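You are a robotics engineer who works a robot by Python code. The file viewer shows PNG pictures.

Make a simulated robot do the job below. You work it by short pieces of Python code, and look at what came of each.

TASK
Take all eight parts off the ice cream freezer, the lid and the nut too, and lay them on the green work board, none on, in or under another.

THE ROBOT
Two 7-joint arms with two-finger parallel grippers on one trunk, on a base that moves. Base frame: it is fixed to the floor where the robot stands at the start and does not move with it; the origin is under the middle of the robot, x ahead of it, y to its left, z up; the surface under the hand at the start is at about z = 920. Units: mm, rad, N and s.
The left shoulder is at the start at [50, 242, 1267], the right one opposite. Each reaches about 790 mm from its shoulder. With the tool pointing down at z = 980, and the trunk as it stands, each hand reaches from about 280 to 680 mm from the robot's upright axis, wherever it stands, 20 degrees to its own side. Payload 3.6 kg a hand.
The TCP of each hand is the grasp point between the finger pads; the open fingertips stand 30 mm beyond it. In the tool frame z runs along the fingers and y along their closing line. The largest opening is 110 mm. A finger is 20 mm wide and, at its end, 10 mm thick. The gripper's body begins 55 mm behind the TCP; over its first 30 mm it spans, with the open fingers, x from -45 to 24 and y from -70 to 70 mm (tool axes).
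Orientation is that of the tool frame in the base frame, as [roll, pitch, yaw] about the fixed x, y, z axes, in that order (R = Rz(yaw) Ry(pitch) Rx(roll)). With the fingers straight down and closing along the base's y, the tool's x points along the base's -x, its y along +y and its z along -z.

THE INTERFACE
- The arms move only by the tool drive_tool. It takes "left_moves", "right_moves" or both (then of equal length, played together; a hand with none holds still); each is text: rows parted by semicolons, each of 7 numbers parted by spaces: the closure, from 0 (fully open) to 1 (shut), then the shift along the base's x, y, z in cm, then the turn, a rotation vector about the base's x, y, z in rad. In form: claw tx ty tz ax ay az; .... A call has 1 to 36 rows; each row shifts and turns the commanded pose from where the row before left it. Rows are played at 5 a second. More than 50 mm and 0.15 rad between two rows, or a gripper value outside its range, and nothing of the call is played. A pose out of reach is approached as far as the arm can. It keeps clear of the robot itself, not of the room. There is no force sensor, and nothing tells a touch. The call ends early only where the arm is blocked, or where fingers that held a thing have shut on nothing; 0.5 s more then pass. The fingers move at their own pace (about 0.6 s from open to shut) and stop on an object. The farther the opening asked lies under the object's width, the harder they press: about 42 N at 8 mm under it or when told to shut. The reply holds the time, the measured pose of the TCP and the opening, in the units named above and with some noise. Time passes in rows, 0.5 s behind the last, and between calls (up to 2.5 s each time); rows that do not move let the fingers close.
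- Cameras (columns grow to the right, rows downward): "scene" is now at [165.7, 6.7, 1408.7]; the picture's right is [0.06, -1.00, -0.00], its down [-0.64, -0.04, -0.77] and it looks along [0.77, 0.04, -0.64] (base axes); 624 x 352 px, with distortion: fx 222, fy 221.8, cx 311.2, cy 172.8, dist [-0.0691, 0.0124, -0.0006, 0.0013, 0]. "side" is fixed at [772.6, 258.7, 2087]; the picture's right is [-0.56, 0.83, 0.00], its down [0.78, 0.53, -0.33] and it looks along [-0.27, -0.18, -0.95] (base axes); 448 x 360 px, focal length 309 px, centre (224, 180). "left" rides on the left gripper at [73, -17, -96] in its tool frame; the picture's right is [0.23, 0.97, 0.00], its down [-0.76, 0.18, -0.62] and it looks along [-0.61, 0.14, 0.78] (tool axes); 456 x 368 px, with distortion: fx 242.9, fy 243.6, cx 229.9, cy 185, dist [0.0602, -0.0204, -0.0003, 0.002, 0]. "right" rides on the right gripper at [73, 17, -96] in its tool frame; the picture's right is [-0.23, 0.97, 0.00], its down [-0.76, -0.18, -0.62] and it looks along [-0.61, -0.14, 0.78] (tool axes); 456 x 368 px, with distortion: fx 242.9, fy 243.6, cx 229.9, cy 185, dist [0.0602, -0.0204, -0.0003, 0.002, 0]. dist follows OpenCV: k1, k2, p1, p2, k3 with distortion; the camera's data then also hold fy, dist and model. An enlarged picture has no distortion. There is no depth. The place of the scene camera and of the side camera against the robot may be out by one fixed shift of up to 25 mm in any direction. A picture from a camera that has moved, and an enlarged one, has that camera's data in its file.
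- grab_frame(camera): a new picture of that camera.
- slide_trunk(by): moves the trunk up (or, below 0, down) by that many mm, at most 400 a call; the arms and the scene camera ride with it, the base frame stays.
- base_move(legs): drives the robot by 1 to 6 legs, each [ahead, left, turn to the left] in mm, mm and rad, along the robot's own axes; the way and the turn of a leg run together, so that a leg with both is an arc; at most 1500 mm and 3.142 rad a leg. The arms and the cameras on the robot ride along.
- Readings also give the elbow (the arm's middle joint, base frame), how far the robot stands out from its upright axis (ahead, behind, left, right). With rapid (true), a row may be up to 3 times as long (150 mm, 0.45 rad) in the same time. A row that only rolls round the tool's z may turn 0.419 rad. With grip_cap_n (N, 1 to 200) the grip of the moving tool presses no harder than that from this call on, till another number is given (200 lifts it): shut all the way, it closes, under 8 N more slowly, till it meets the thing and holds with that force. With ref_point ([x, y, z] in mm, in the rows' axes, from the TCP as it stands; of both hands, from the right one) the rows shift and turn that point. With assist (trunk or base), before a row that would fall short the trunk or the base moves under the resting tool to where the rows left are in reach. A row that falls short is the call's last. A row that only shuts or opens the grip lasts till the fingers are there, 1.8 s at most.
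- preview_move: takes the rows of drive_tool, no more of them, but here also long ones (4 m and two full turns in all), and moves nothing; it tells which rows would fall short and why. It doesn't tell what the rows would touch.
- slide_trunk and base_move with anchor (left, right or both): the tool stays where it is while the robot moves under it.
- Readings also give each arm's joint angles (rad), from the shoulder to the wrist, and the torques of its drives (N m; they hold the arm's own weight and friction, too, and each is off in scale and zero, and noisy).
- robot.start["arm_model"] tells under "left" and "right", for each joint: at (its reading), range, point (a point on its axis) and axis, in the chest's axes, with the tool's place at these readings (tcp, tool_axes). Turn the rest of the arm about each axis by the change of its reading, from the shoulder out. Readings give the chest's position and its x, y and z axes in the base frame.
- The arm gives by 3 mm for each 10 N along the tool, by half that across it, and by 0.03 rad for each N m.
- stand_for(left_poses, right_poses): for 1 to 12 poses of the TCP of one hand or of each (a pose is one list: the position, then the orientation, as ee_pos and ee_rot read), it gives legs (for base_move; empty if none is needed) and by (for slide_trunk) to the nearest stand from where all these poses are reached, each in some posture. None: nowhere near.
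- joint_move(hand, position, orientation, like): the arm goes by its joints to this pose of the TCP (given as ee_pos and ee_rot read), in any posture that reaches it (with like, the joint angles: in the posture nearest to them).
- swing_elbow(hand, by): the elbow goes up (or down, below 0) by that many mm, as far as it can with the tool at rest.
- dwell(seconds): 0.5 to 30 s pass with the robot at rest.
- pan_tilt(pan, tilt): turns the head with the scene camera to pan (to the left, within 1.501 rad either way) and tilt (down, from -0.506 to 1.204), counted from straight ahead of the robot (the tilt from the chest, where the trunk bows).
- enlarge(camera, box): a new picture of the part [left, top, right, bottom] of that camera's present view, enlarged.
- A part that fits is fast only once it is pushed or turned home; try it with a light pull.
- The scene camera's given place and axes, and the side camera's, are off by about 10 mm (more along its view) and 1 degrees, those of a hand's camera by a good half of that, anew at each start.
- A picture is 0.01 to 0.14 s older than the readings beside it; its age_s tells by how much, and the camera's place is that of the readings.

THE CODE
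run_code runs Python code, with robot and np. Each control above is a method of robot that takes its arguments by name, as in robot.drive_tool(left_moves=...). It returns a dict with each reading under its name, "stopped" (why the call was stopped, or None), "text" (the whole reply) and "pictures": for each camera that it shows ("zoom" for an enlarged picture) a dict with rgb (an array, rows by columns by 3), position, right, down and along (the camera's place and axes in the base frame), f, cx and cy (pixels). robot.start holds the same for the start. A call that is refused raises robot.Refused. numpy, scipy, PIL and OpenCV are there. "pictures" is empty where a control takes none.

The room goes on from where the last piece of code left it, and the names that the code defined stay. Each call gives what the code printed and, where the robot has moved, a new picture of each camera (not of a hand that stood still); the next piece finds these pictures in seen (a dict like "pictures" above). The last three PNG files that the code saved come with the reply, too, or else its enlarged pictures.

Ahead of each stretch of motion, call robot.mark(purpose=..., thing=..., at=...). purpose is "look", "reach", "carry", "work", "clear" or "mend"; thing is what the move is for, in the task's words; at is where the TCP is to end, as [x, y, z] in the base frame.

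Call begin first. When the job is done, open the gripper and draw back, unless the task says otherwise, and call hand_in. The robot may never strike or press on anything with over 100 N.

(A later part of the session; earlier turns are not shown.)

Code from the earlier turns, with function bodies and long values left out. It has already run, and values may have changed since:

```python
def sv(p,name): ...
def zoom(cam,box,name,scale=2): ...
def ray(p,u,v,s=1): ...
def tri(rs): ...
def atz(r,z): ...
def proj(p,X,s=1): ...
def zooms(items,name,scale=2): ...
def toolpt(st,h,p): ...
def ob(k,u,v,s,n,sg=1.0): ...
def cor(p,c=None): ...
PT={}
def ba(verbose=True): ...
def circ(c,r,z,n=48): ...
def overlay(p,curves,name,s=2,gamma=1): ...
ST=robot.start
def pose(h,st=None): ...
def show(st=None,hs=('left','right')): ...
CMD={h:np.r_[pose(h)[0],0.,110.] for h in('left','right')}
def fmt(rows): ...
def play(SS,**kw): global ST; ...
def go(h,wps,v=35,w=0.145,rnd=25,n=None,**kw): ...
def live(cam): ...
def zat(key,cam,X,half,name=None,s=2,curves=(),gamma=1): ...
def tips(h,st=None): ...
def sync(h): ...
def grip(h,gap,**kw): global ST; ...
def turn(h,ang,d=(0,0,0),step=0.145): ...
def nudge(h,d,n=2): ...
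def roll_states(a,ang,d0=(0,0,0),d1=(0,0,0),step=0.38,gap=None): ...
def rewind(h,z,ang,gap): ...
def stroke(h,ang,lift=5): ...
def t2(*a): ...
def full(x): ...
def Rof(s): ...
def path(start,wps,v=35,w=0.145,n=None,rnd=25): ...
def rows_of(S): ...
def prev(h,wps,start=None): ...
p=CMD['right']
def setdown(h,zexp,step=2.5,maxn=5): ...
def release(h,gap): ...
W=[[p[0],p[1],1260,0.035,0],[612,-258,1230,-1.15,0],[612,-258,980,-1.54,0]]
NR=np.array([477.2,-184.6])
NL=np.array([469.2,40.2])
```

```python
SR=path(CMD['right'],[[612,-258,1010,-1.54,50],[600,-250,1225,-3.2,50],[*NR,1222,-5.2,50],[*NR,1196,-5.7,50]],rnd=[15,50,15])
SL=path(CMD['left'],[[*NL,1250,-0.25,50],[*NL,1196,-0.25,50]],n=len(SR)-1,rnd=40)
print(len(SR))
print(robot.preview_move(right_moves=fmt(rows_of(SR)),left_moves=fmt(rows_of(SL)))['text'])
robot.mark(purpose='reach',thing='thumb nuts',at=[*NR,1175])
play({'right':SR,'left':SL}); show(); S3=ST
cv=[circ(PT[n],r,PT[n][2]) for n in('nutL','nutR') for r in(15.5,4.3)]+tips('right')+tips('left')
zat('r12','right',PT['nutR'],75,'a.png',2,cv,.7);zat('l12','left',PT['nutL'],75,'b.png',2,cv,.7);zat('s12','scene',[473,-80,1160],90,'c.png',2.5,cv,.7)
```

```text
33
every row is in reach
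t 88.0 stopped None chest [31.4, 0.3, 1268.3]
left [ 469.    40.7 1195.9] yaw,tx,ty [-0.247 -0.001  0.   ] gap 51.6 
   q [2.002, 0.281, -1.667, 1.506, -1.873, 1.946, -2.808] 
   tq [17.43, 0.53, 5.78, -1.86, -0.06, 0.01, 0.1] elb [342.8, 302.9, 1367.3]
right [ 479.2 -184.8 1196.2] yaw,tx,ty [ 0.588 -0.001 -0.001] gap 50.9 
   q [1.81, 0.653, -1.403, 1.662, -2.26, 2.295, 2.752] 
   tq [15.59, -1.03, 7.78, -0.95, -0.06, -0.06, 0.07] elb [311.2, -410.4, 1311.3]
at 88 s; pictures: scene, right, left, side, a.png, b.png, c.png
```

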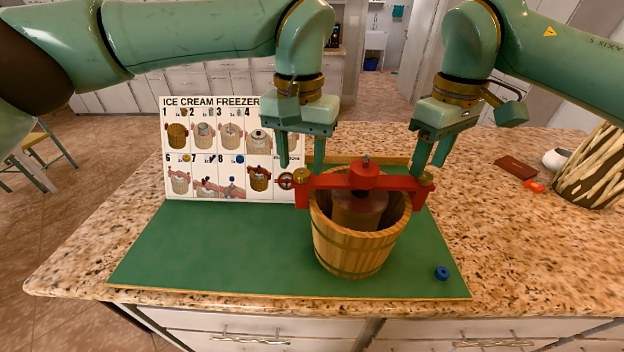

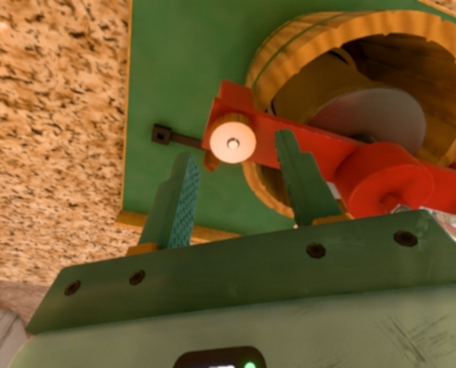

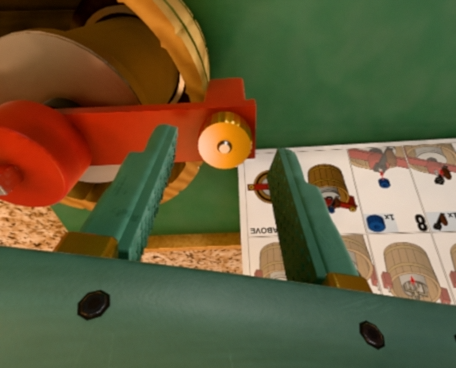

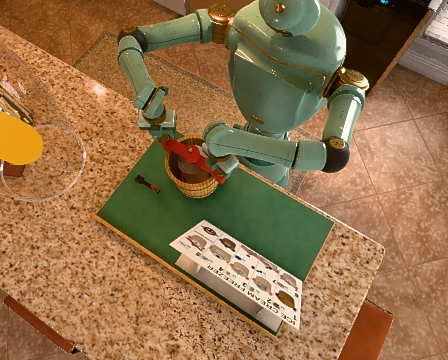

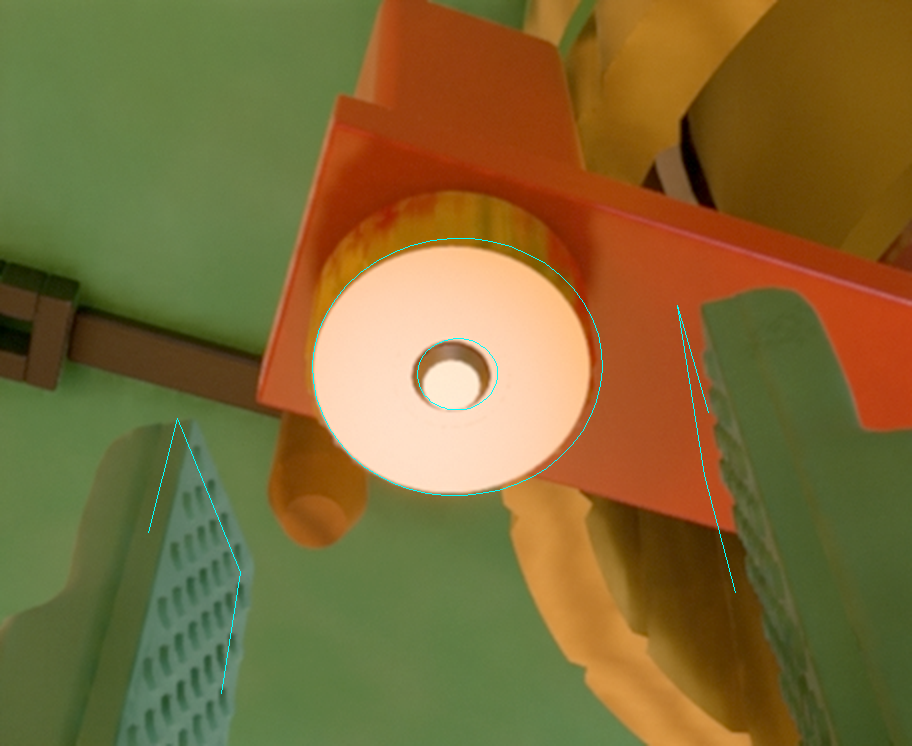

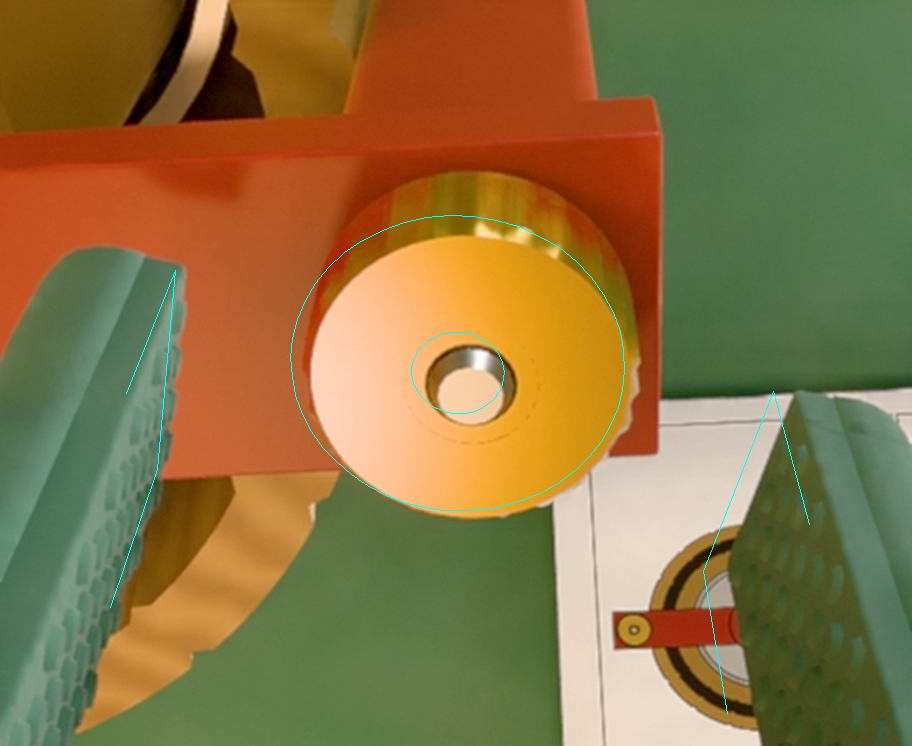

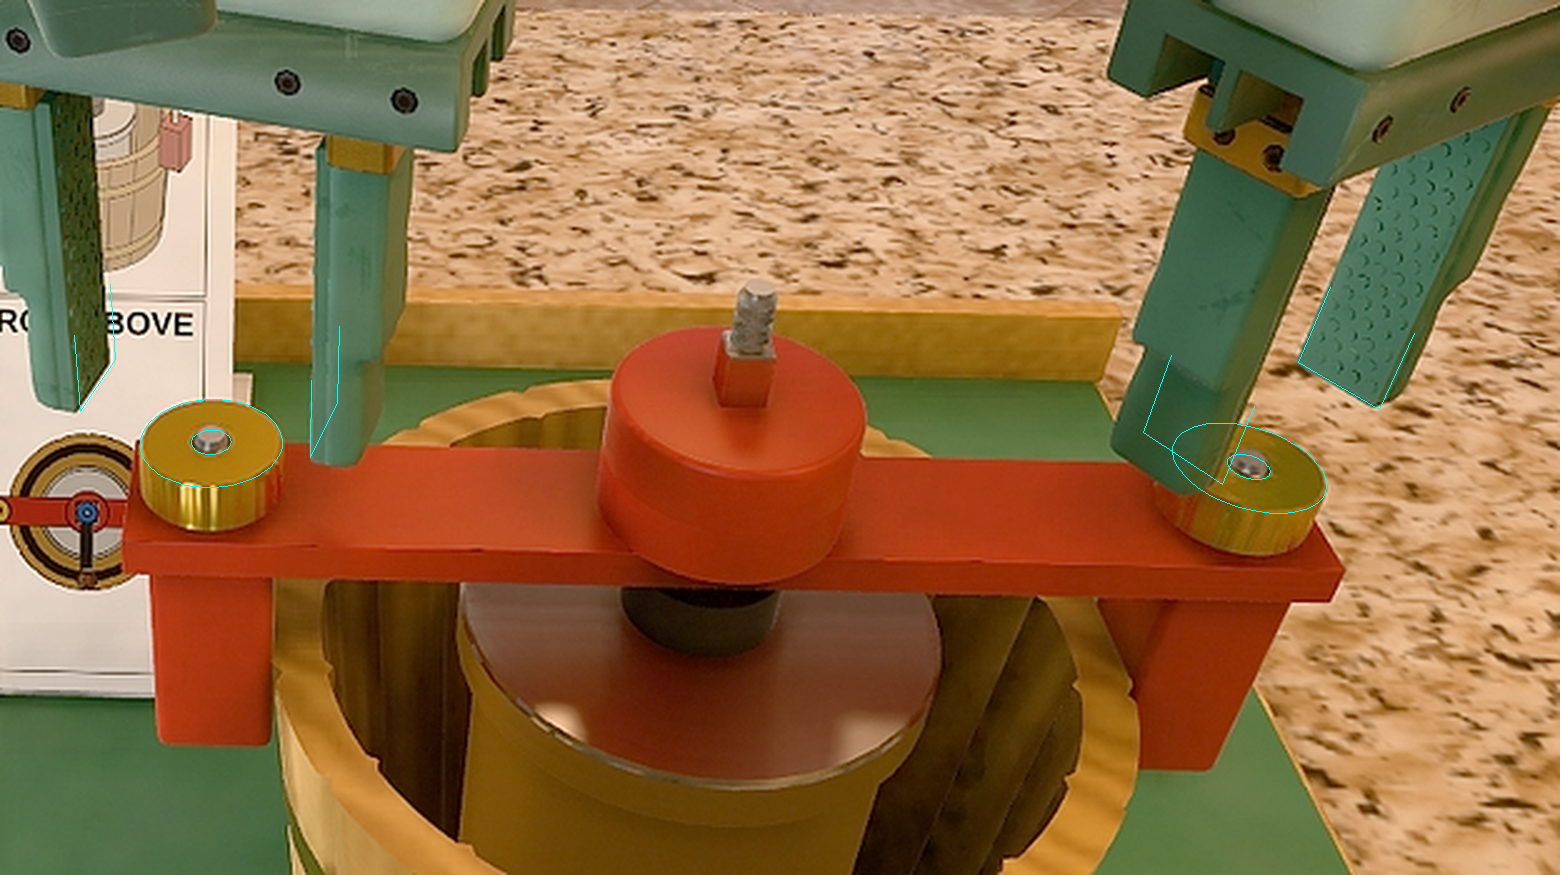

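```python
HS=['left','right']
for h in HS: sync(h)
TG={'right':np.array([477.8,-185,1175.3]),'left':np.array([469.6,40.3,1176.0])}
play({h:path(CMD[h],[[*TG[h],CMD[h][3],44]],n=4) for h in HS}); show()
def grip2(hs,gap):
    global ST
    ST=robot.drive_tool(**{h+'_moves':fmt([[1-gap/110,0,0,0,0,0,0]]) for h in hs})
    for h in hs: CMD[h][4]=gap
    if ST['stopped']: print('STOPPED',ST['text']); raise RuntimeError
Z0={}
def stroke2(hs,ang,lift=4.5):
    grip2(hs,0)
    for h in hs: Z0[h]=pose(h)[0][2]; print(h,'gripped',pose(h)[0],ST[h+'_finger_gap'],ST[h+'_joint torques'])
    assert all(26<ST[h+'_finger_gap']<34 for h in hs)
    play({h:roll_states(CMD[h],ang,(0,0,1.3),(0,0,lift-1.3),step=.33) for h in hs}); out={}
    for h in hs:
        p=pose(h)[0]; out[h]=p[2]-Z0[h]; print(h,'end',p,'cmd',CMD[h][:4].round(2),'rise',round(out[h],1),'tq',ST[h+'_joint torques'],'q7',ST[h+'_joint angles'][6],ST[h+'_finger_gap'])
    return out
stroke2(HS,5.75)
cv=[circ(PT[n],r,PT[n][2]) for n in('nutL','nutR') for r in(15.5,)]
zat('t','scene',[473,-80,1160],90,'c.png',2.5,cv,.7)
```

```text
t 89.4 stopped None chest [31.4, 0.3, 1268.3]
left [ 469.5   41.2 1175.7] yaw,tx,ty [-0.247 -0.001  0.   ] gap 44.6 
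   q [1.967, 0.286, -1.676, 1.525, -1.887, 1.911, -2.779] 
   tq [17.17, 0.35, 5.79, -1.7, -0.06, 0.01, 0.07] elb [345.4, 302.2, 1355.3]
right [ 476.7 -184.  1175.8] yaw,tx,ty [ 0.588 -0.    -0.   ] gap 43.7 
   q [1.759, 0.665, -1.396, 1.693, -2.272, 2.258, 2.787] 
   tq [15.24, -1.13, 7.79, -0.74, -0.08, -0.15, 0.03] elb [308.9, -415.0, 1297.7]
left gripped [ 469.5   41.1 1175.9] 29.7 [16.4, -0.59, 5.44, -1.85, -0.04, -0.18, 0.05]
right gripped [ 477.7 -185.  1175.6] 30.9 [15.64, -2.05, 7.78, -0.05, 0.6, 0.42, 0.02]
left end [ 469.    41.7 1178.2] cmd [ 469.6   40.3 1180.5    5.5] rise 2.3 tq [19.62, -2.04, 8.75, -0.06, -0.14, -0.49, 0.15] q7 2.724 29.7
right end [ 477.6 -186.1 1177.2] cmd [ 477.8  -185.   1179.8     0.05] rise 1.6 tq [18.62, -3.51, 10.36, -2.74, 0.52, -0.32, 0.06] q7 -2.787 30.9
at 94 s; pictures: scene, right, left, side, c.png
```

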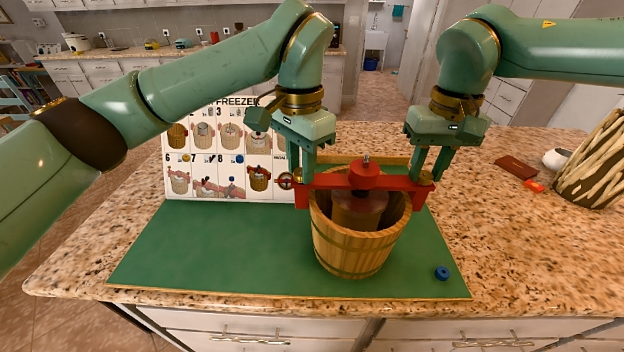

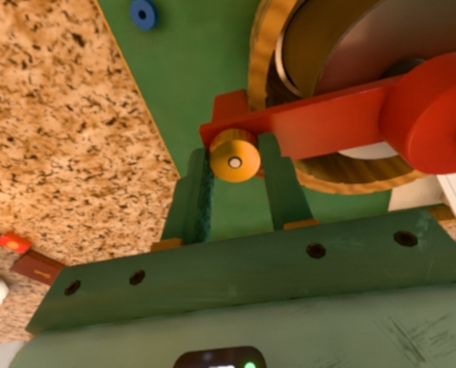

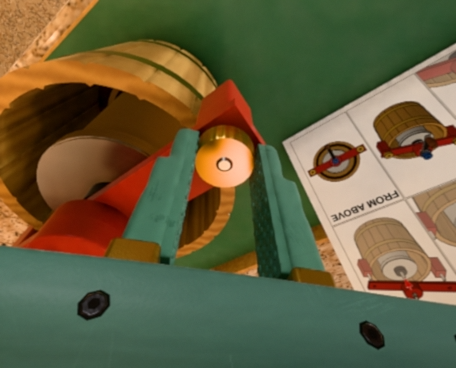

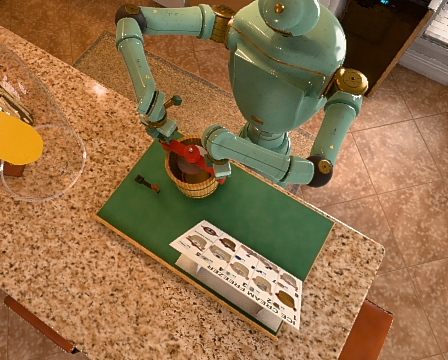

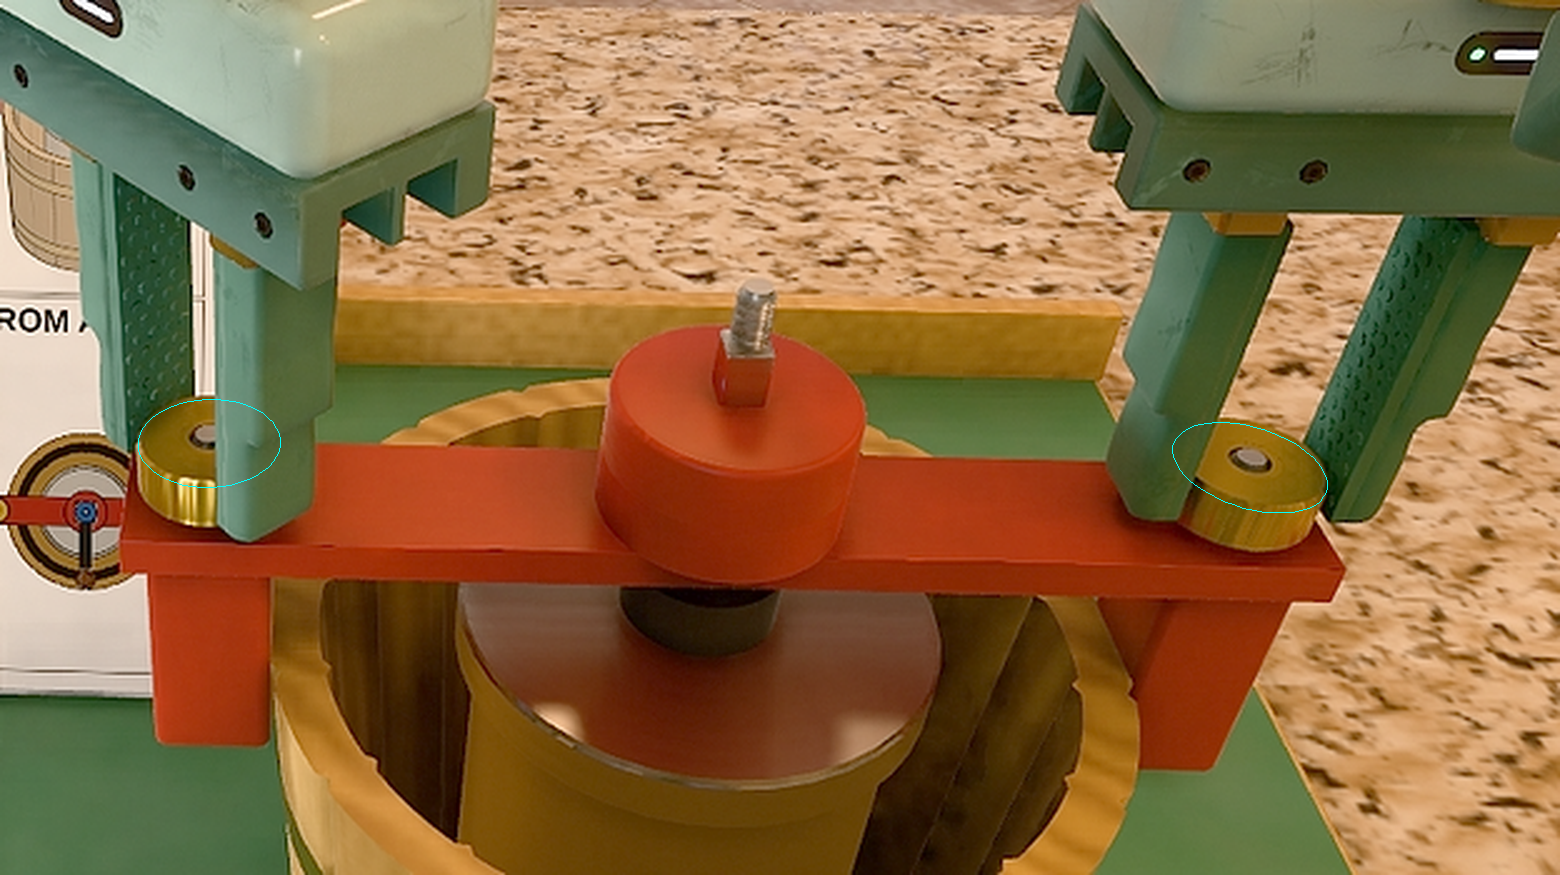

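```python
def rewind2(hs,k,ang=5.75,lift=4.5,gap=42):
    SS={}
    for h in hs:
        a=CMD[h].copy(); b=a.copy(); b[2]-=2; c=b.copy(); c[4]=gap
        z=(a[2]-lift)+(TG[h][2]+1.15*k-Z0[h])
        SS[h]=np.vstack([[a,b],roll_states(c,-ang,d0=(0,0,z-c[2]),step=.4)])
    play(SS)
    print('rewound',[pose(h)[0] for h in hs])
k=1
for i in range(3):
    rewind2(HS,k); o=stroke2(HS,5.75); k+=1
    if max(o.values())>3.0 or ST['right_joint torques'][0]<16.5 or ST['left_joint torques'][0]<17: break
print(k)
zat('t','scene',[473,-80,1160],90,'c.png',2.5,cv,.7)
```

```text
rewound [array([ 467.8,   39.4, 1177.1]), array([ 477. , -184.4, 1176.6])]
left gripped [ 469.7   39.9 1178.1] 29.9 [15.33, 0.12, 5.75, -1.71, 0.66, 0.22, 0.03]
right gripped [ 478.5 -184.3 1175.3] 30.0 [14.83, -1.84, 6.97, 0.15, 0.35, 0.22, 0.02]
left end [ 470.7   38.8 1178.1] cmd [ 469.6    40.3  1181.75    5.5 ] rise 0.0 tq [21.9, -1.4, 9.85, 0.32, -0.07, 0.01, 0.18] q7 2.745 29.6
right end [ 479.1 -185.6 1177.5] cmd [ 477.8  -185.   1180.65    0.05] rise 2.2 tq [18.78, -2.51, 10.45, -2.54, 0.18, -0.24, 0.06] q7 -2.782 30.0
rewound [array([ 468.7,   39.7, 1176.7]), array([ 476.3, -184.8, 1179.5])]
left gripped [ 468.8   40.2 1177.2] 30.1 [17.35, 0.55, 6.32, -2.16, 0.0, -0.19, 0.09]
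right gripped [ 478.3 -185.2 1178.9] 30.0 [14.55, -1.07, 7.54, 0.41, 0.45, 0.01, 0.06]
left end [ 469.3   39.6 1177.3] cmd [ 469.6    40.3  1181.95    5.5 ] rise 0.1 tq [21.05, -1.66, 8.92, -0.46, -0.27, -0.45, 0.15] q7 2.752 29.7
right end [ 476.9 -185.9 1180.5] cmd [ 477.8  -185.   1182.95    0.05] rise 1.6 tq [18.82, -2.92, 10.11, -3.22, 0.33, -0.29, 0.04] q7 -2.793 30.0
rewound [array([ 469.1,   39.4, 1181.2]), array([ 477.6, -185. , 1179.3])]
left gripped [ 470.1   39.  1179.4] 30.1 [16.78, -0.83, 6.67, -1.44, 0.57, 0.05, 0.11]
right gripped [ 478.3 -186.1 1178.6] 30.6 [14.88, -2.27, 7.92, -0.49, 0.23, -0.26, 0.06]
left end [ 471.    39.5 1180.6] cmd [ 469.6   40.3 1184.2    5.5] rise 1.2 tq [20.85, -2.01, 9.01, -0.37, -0.15, -0.57, 0.12] q7 2.766 30.1
right end [ 477.9 -185.7 1179.8] cmd [ 477.8  -185.   1182.8     0.05] rise 1.2 tq [18.58, -3.77, 10.04, -2.55, 0.85, -0.11, -0.02] q7 -2.791 29.8
4
at 123 s; pictures: scene, right, left, side, c.png
```

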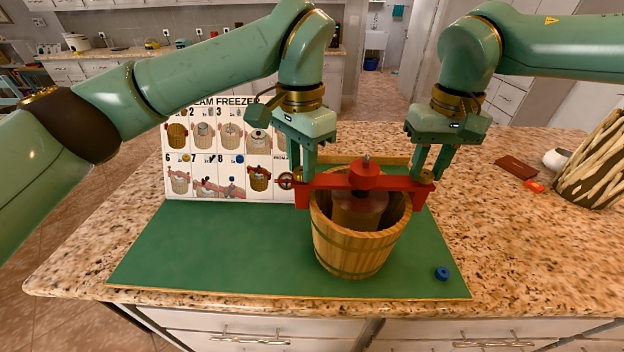

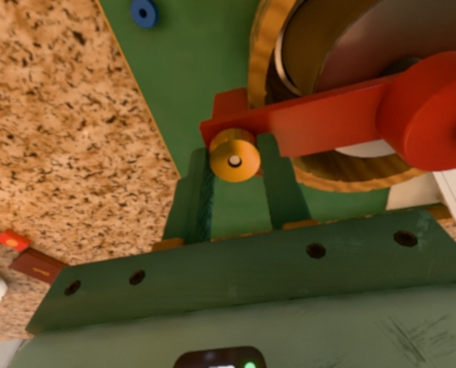

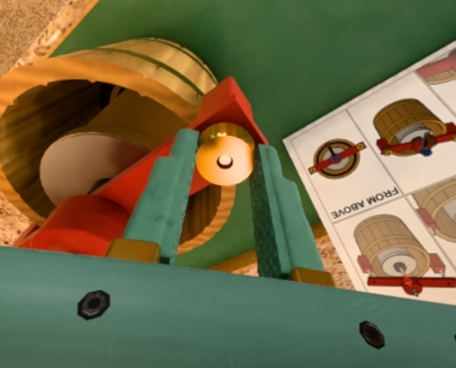

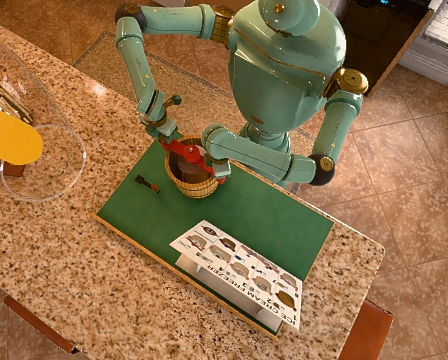

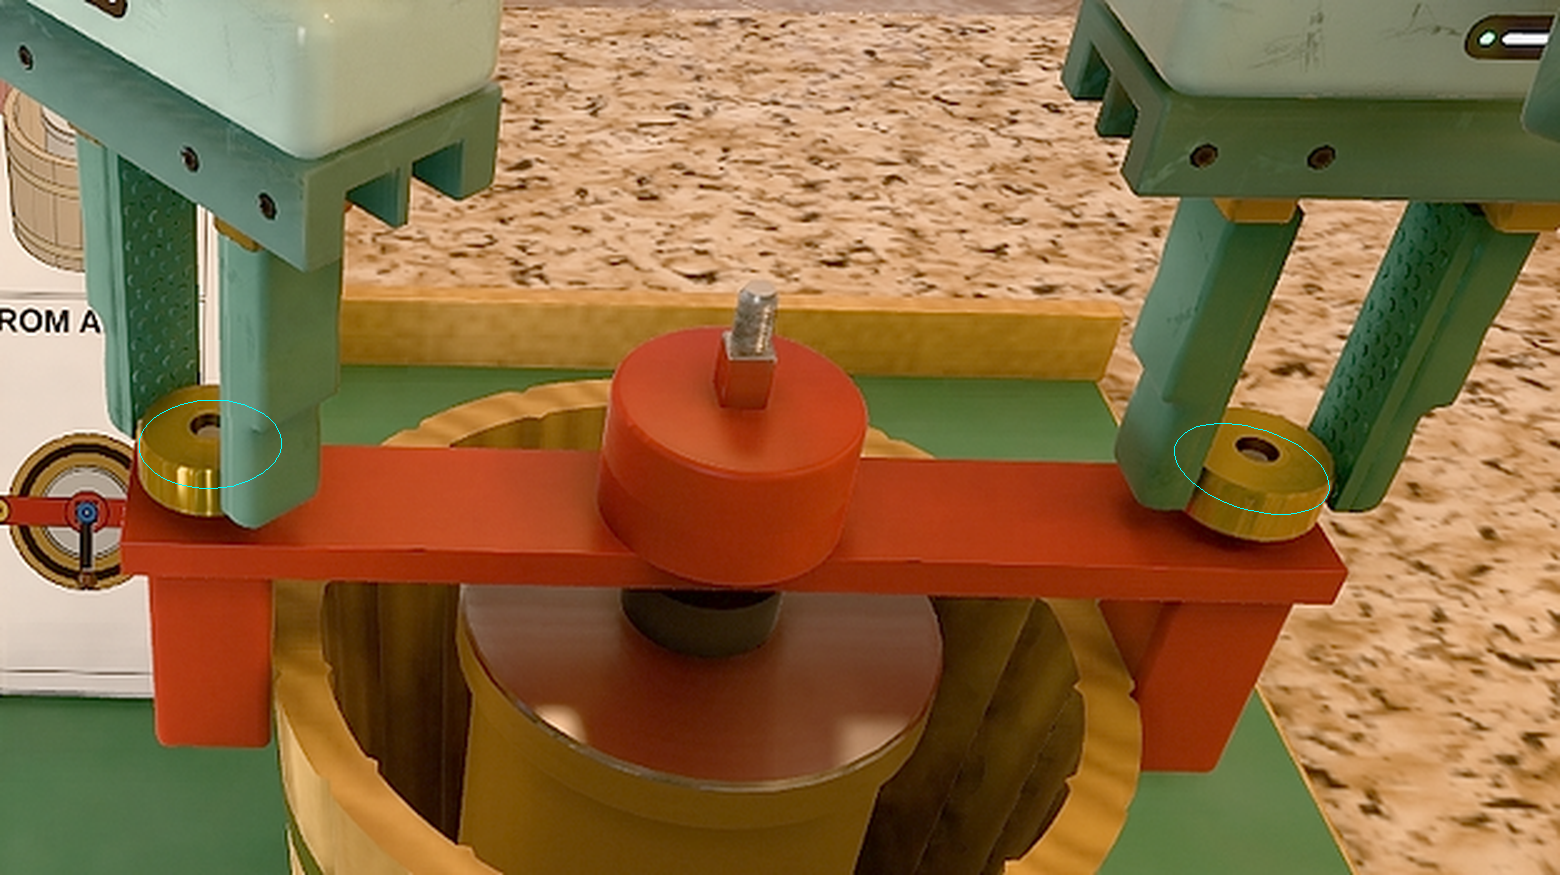

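```python
rewind2(HS,k); o=stroke2(HS,5.75); k+=1
zat('t','scene',[473,-80,1160],90,'c.png',2.5,cv,.7)
```

```text
rewound [array([ 468.2,   39.1, 1181.2]), array([ 477. , -184.7, 1179.1])]
left gripped [ 468.6   40.4 1181. ] 29.9 [17.15, -0.07, 6.33, -3.39, -0.2, -0.33, 0.06]
right gripped [ 477.6 -185.7 1178.2] 30.5 [15.58, -2.0, 8.58, -0.14, 0.46, -0.23, 0.0]
left end [ 469.3   40.8 1184.5] cmd [ 469.6   40.3 1185.4    5.5] rise 3.5 tq [17.44, -0.72, 6.9, -0.02, 0.08, -0.32, 0.09] q7 2.773 29.7
right end [ 477.9 -184.1 1183.3] cmd [ 477.8  -185.   1184.1     0.05] rise 5.1 tq [16.21, -2.47, 8.54, -1.75, 0.7, 0.16, -0.01] q7 -2.794 29.7
at 132 s; pictures: scene, right, left, side, c.png
```

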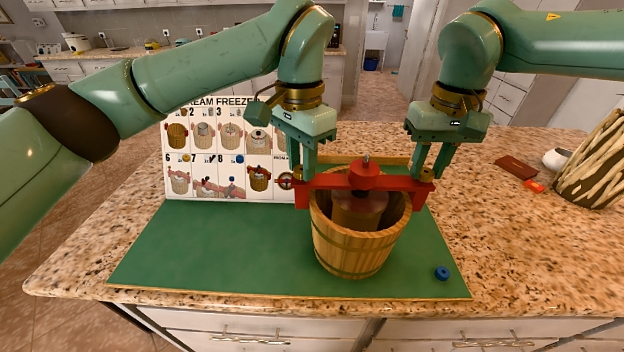

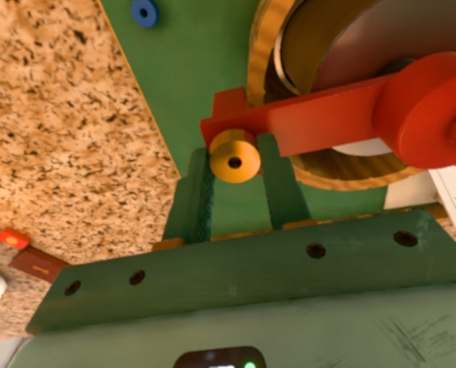

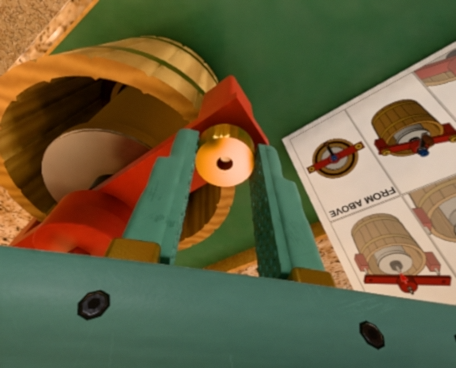

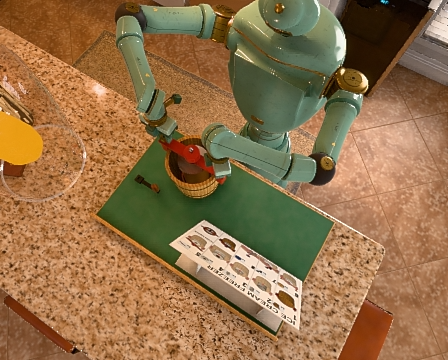

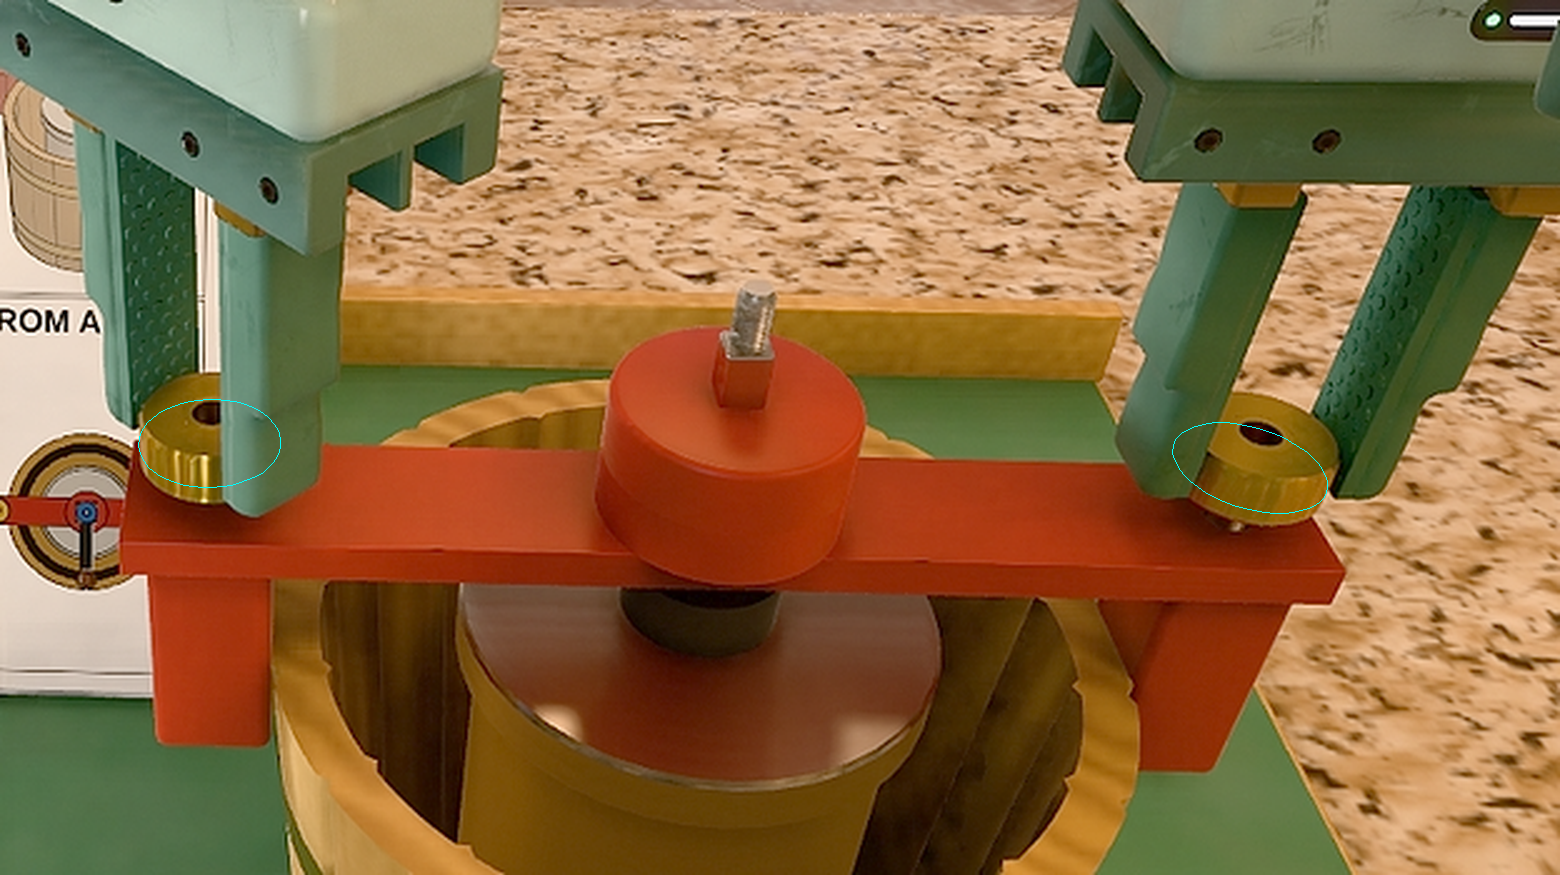

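```python
for h in HS: sync(h)
pr=CMD['right'].copy(); pl=CMD['left'].copy()
for yaw in(0.0,-0.08,-0.15):
    prev('right',[[pr[0],pr[1],1218,0.0,0],[548,-278,1205,yaw,0],[548,-278,960,0,0]])
prev('left',[[pl[0],pl[1],1220,5.45,0],[540,148,1205,5.3,0],[540,148,960,5.3,0],[540,148,1250,5.3,0],[473,-72,1250,5.0,0],[473,-72,1175,5.0,0],[473,-72,1230,5.0,0],[545,322,1200,5.0,0],[545,322,975,5.0,0]])
show()
```

```text
right hand would fall short: row 2, 3 (row 2: joint 7 at its end (1 is at the shoulder); short by 48.0 mm and 0.0 rad; another posture of the arm reaches the last pose; with assist the robot looks for a place from which the rows are in reach)
right hand would fall short: row 2, 3 (row 2: joint 7 at its end (1 is at the shoulder); short by 32.0 mm and 0.017 rad; another posture of the arm reaches the last pose; with assist the robot looks for a place from which the rows are in reach)
right hand would fall short: row 2 (row 2: joint 7 at its end (1 is at the shoulder); short by 8.0 mm and 0.0 rad; another posture of the arm reaches the last pose; with assist the robot looks for a place from which the rows are in reach)
every row is in reach
t 132.4 stopped None chest [30.8, 0.8, 1269.1]
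left [ 469.3   40.8 1184.5] yaw,tx,ty [-0.782  0.002  0.004] gap 29.7 
   q [1.74, 0.265, -1.337, 1.51, -2.351, 2.316, 2.773] 
   tq [17.44, -0.72, 6.9, -0.02, 0.08, -0.32, 0.09] elb [356.4, 297.2, 1298.4]
right [ 477.9 -184.1 1183.3] yaw,tx,ty [ 0.057 -0.003 -0.005] gap 29.7 
   q [2.155, 0.639, -1.92, 1.689, -1.752, 1.805, -2.794] 
   tq [16.21, -2.47, 8.54, -1.75, 0.7, 0.16, -0.01] elb [288.1, -406.8, 1386.4]
at 132 s; pictures: scene, side
```

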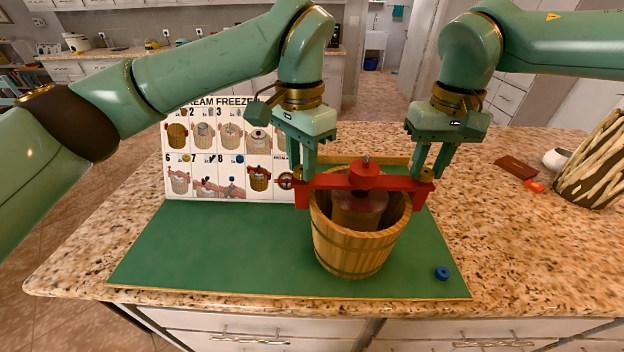

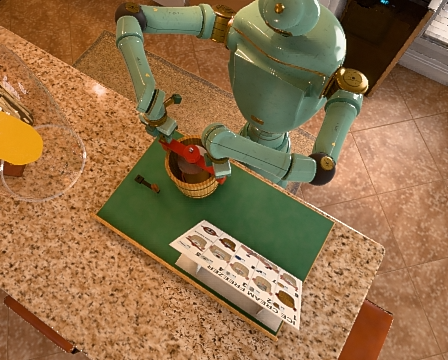

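```python
robot.mark(purpose='carry',thing='thumb nuts',at=[538,-274,965])
def nudge2(d,n=1):
    SS={}
    for h,v in d.items():
        a=CMD[h].copy(); b=a.copy(); b[:3]+=v; SS[h]=np.linspace(a,b,n+1)
    play(SS)
WR=[[pr[0],pr[1],1222,-0.1,0],[538,-274,1210,-1.2,0],[538,-274,1100,-1.8,0],[538,-274,975,-1.8,0]]
WL=[[pl[0],pl[1],1224,5.45,0],[540,148,1210,5.3,0],[540,148,975,5.3,0]]
prev('right',WR)
nudge2({h:(0,0,6) for h in HS},2); show()
assert pose('right')[0][2]>pr[2]+3.5 and pose('left')[0][2]>pl[2]+3.5
SR=path(CMD['right'],WR,rnd=[15,40,30]); SL=path(CMD['left'],WL,rnd=[18,50],n=len(SR)-1)
t=robot.preview_move(right_moves=fmt(rows_of(SR)),left_moves=fmt(rows_of(SL)))['text']; print(t); assert 'every' in t
play({'right':SR,'left':SL}); show()
def setdown2(zs,step=2.5,maxn=4):
    for h in zs: sync(h)
    SS={}
    for h,z in zs.items():
        a=CMD[h].copy(); a[2]=z; SS[h]=path(CMD[h],[a],n=3)
    play(SS)
    for i in range(maxn+1):
        for h in zs: print(h,pose(h)[0],CMD[h][2],ST[h+'_joint torques'])
        d={h:(0,0,-step) for h in zs if pose(h)[0][2]-CMD[h][2]<2.4}
        if not d or i==maxn: break
        nudge2(d)
setdown2({'right':961.5,'left':962})
```

```text
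every row is in reach
t 133.3 stopped None chest [32.3, -0.2, 1268.2]
left [ 469.7   40.5 1189.4] yaw,tx,ty [-0.786 -0.003  0.003] gap 29.7 
   q [1.752, 0.264, -1.335, 1.504, -2.344, 2.323, 2.763] 
   tq [18.15, -0.23, 5.92, 0.02, 0.11, 0.11, 0.09] elb [358.9, 294.7, 1307.3]
right [ 476.9 -184.6 1190.8] yaw,tx,ty [ 0.051 -0.002 -0.003] gap 29.7 
   q [2.168, 0.635, -1.916, 1.684, -1.745, 1.819, -2.8] 
   tq [14.79, -1.14, 7.57, -2.87, -0.06, -0.04, 0.06] elb [285.3, -401.8, 1388.5]
every row is in reach
t 137.4 stopped None chest [32.4, -0.3, 1268.2]
left [539.4 147.6 975.2] yaw,tx,ty [-0.98  -0.001  0.002] gap 29.7 
   q [1.375, 0.447, -1.442, 1.335, -2.395, 1.838, 2.459] 
   tq [18.86, -0.21, 6.09, 1.52, -0.18, 0.06, 0.1] elb [337.3, 349.5, 1186.9]
right [ 535.8 -273.8  975. ] yaw,tx,ty [-1.798 -0.    -0.002] gap 29.7 
   q [1.655, 0.71, -1.904, 1.405, -1.941, 1.473, -1.084] 
   tq [18.17, 0.2, 7.52, -0.71, -0.04, -0.04, 0.02] elb [303.9, -422.9, 1258.8]
right [ 535.9 -275.3  966.4] 961.5 [14.14, -0.62, 6.45, -0.82, 0.0, -0.14, 0.04]
left [539.4 146.8 966.4] 962.0 [13.86, -0.97, 3.88, 0.86, 0.07, 0.01, 0.09]
at 138 s; pictures: scene, right, left, side
```

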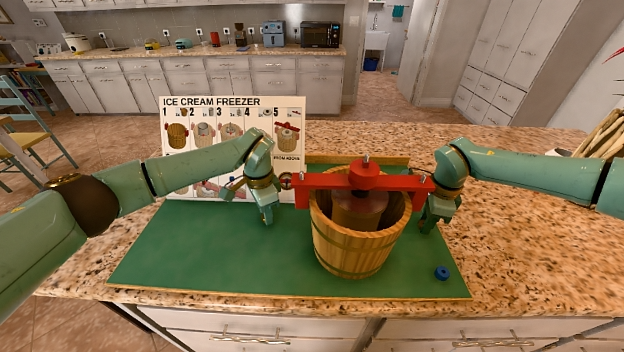

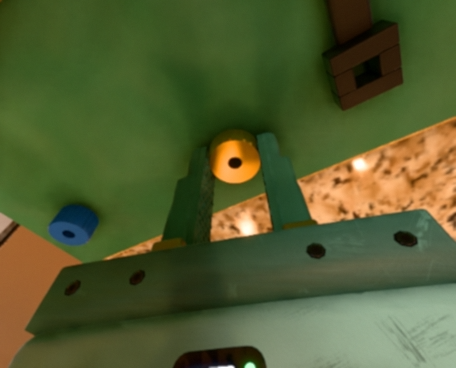

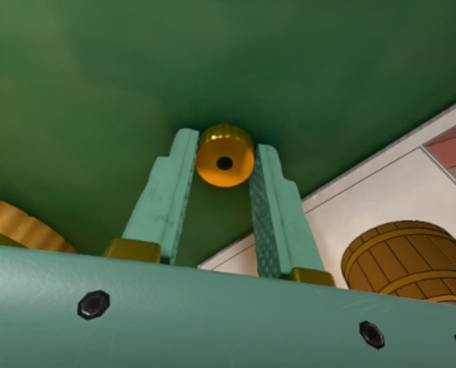

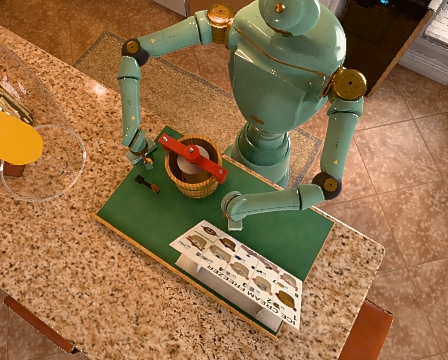

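```python
robot.mark(purpose='clear',thing='thumb nuts',at=[538,-274,966])
SS={}
for h in HS:
    a=CMD[h].copy(); b=a.copy(); b[2]+=3.5; c=b.copy(); c[4]=46; SS[h]=np.array([a,b,c,c])
play(SS)
for h in HS: sync(h)
robot.mark(purpose='reach',thing='frame',at=[473.7,-72.5,1178])
SL=path(CMD['left'],[[540,148,1010,5.3,46],[535,140,1255,5.15,72],[473.7,-72.5,1252,4.9,72],[473.7,-72.5,1212,4.9,72]],rnd=[10,50,15])
SR=path(CMD['right'],[[537,-275,1020,-1.8,46],[520,-330,1220,-1.8,46]],rnd=30,n=len(SL)-1)
t=robot.preview_move(right_moves=fmt(rows_of(SR)),left_moves=fmt(rows_of(SL)))['text']; print(t); assert 'every' in t
play({'right':SR,'left':SL}); show()
C=np.array([473.5,-72.3])
cv=[circ(C,26.5,1172)]+tips('left')
zat('t','left',[*C,1172],110,'a.png',2,cv,.7);zat('t','scene',[473,-80,1160],90,'c.png',2.5,cv,.7)
```

```text
every row is in reach
t 143.1 stopped None chest [31.1, -0.0, 1268.8]
left [ 474.3  -73.2 1214.9] yaw,tx,ty [-1.384  0.004  0.002] gap 70.8 
   q [1.883, -0.105, -1.431, 1.077, -2.217, 2.231, 2.176] 
   tq [17.72, 1.64, 5.02, -0.62, -0.08, 0.02, 0.09] elb [346.7, 180.1, 1341.7]
right [ 519.4 -328.1 1220.5] yaw,tx,ty [-1.8   -0.    -0.002] gap 45.7 
   q [2.192, 0.808, -1.963, 1.393, -1.888, 2.019, -1.489] 
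   tq [14.69, -4.3, 6.99, -1.84, -0.11, -0.19, 0.14] elb [257.2, -448.8, 1377.7]
at 143 s; pictures: scene, right, left, side, a.png, c.png
```

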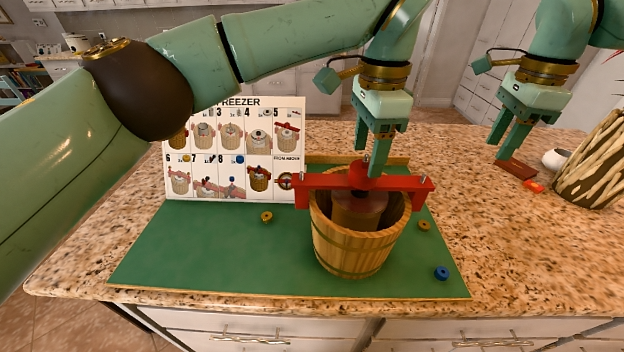

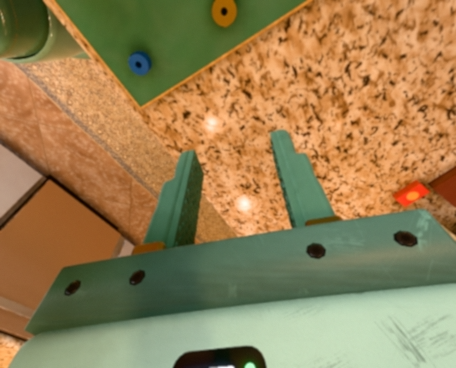

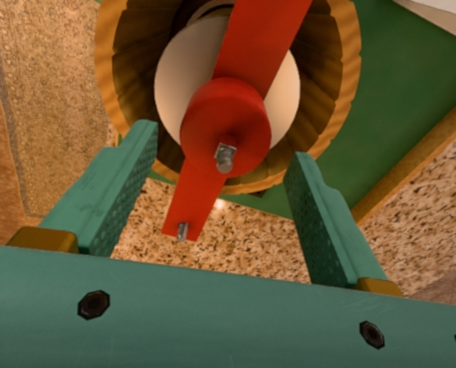

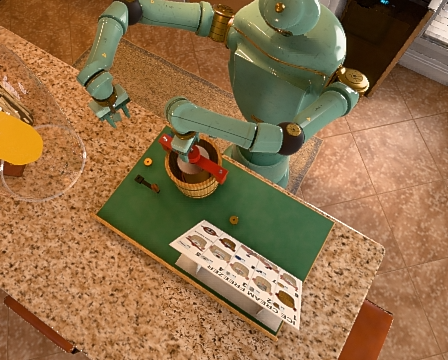

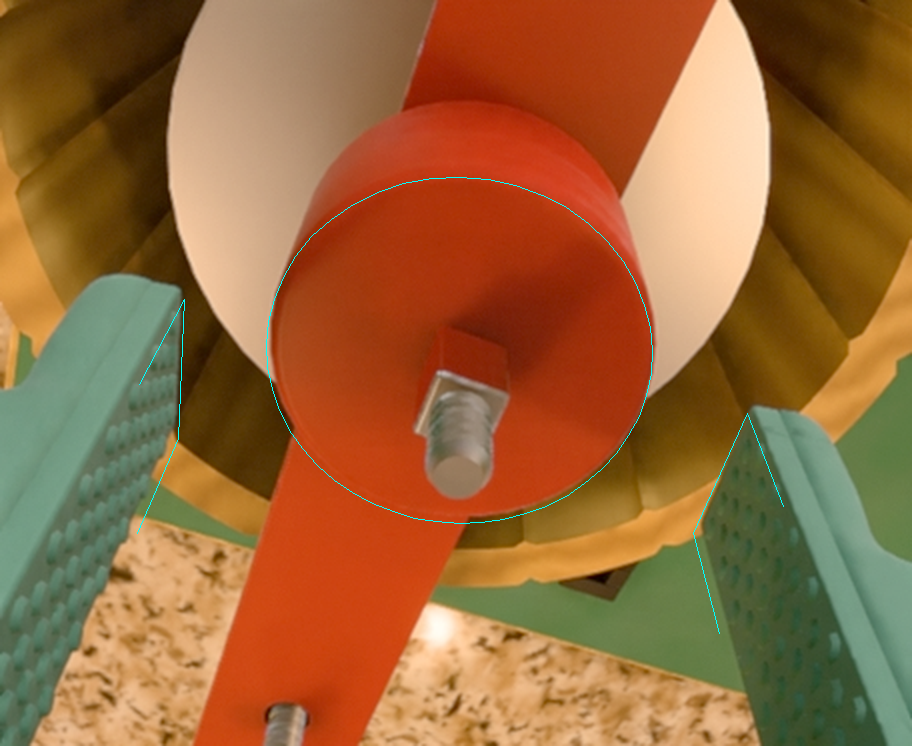

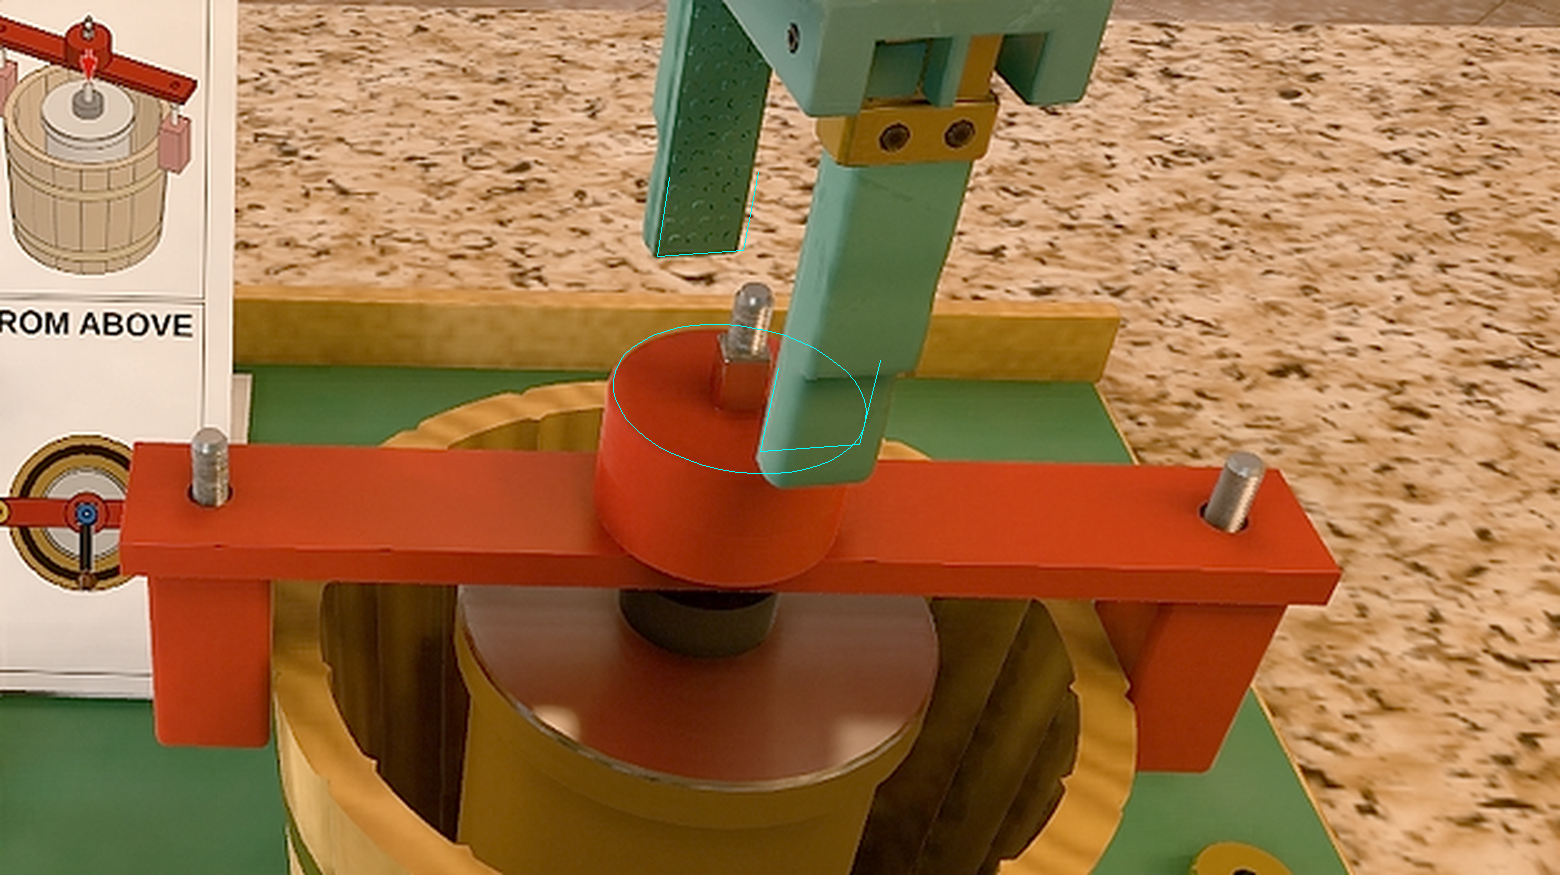

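```python
sync('left')
go('left',[[473.6,-72.2,1174,4.75,72]],v=18); grip('left',0); show(hs=['left'])
robot.mark(purpose='work',thing='frame',at=[473.6,-72.2,1230])
z0=pose('left')[0][2]
nudge('left',(0,0,8),3); show(hs=['left'])
if pose('left')[0][2]-z0>5:
    nudge('left',(0,0,12),3); show(hs=['left'])
zat('t','scene',[473,-80,1160],90,'c.png',2.5,[],.7)
```

```text
t 145.4 stopped None chest [31.4, 0.1, 1268.8]
left [ 472.   -71.7 1170.4] yaw,tx,ty [-1.536  0.001 -0.001] gap 53.1 
   q [1.796, -0.075, -1.452, 1.162, -2.224, 2.14, 2.121] 
   tq [18.04, -0.05, 5.38, -0.44, -0.07, -0.06, 0.05] elb [353.9, 190.2, 1317.4]
t 146.5 stopped None chest [31.6, -0.1, 1268.8]
left [ 472.5  -72.3 1178.8] yaw,tx,ty [-1.536  0.001 -0.001] gap 53.1 
   q [1.817, -0.077, -1.452, 1.155, -2.215, 2.154, 2.11] 
   tq [19.36, 1.08, 6.8, -0.25, 0.03, 0.04, 0.08] elb [354.1, 188.1, 1320.7]
t 147.5 stopped None chest [31.6, -0.1, 1268.8]
left [ 472.7  -71.2 1189.5] yaw,tx,ty [-1.536  0.001 -0.003] gap 53.1 
   q [1.841, -0.084, -1.452, 1.133, -2.204, 2.168, 2.089] 
   tq [19.65, 1.61, 6.85, -0.29, -0.09, -0.02, 0.12] elb [350.8, 186.1, 1326.4]
at 147 s; pictures: scene, left, side, c.png
```

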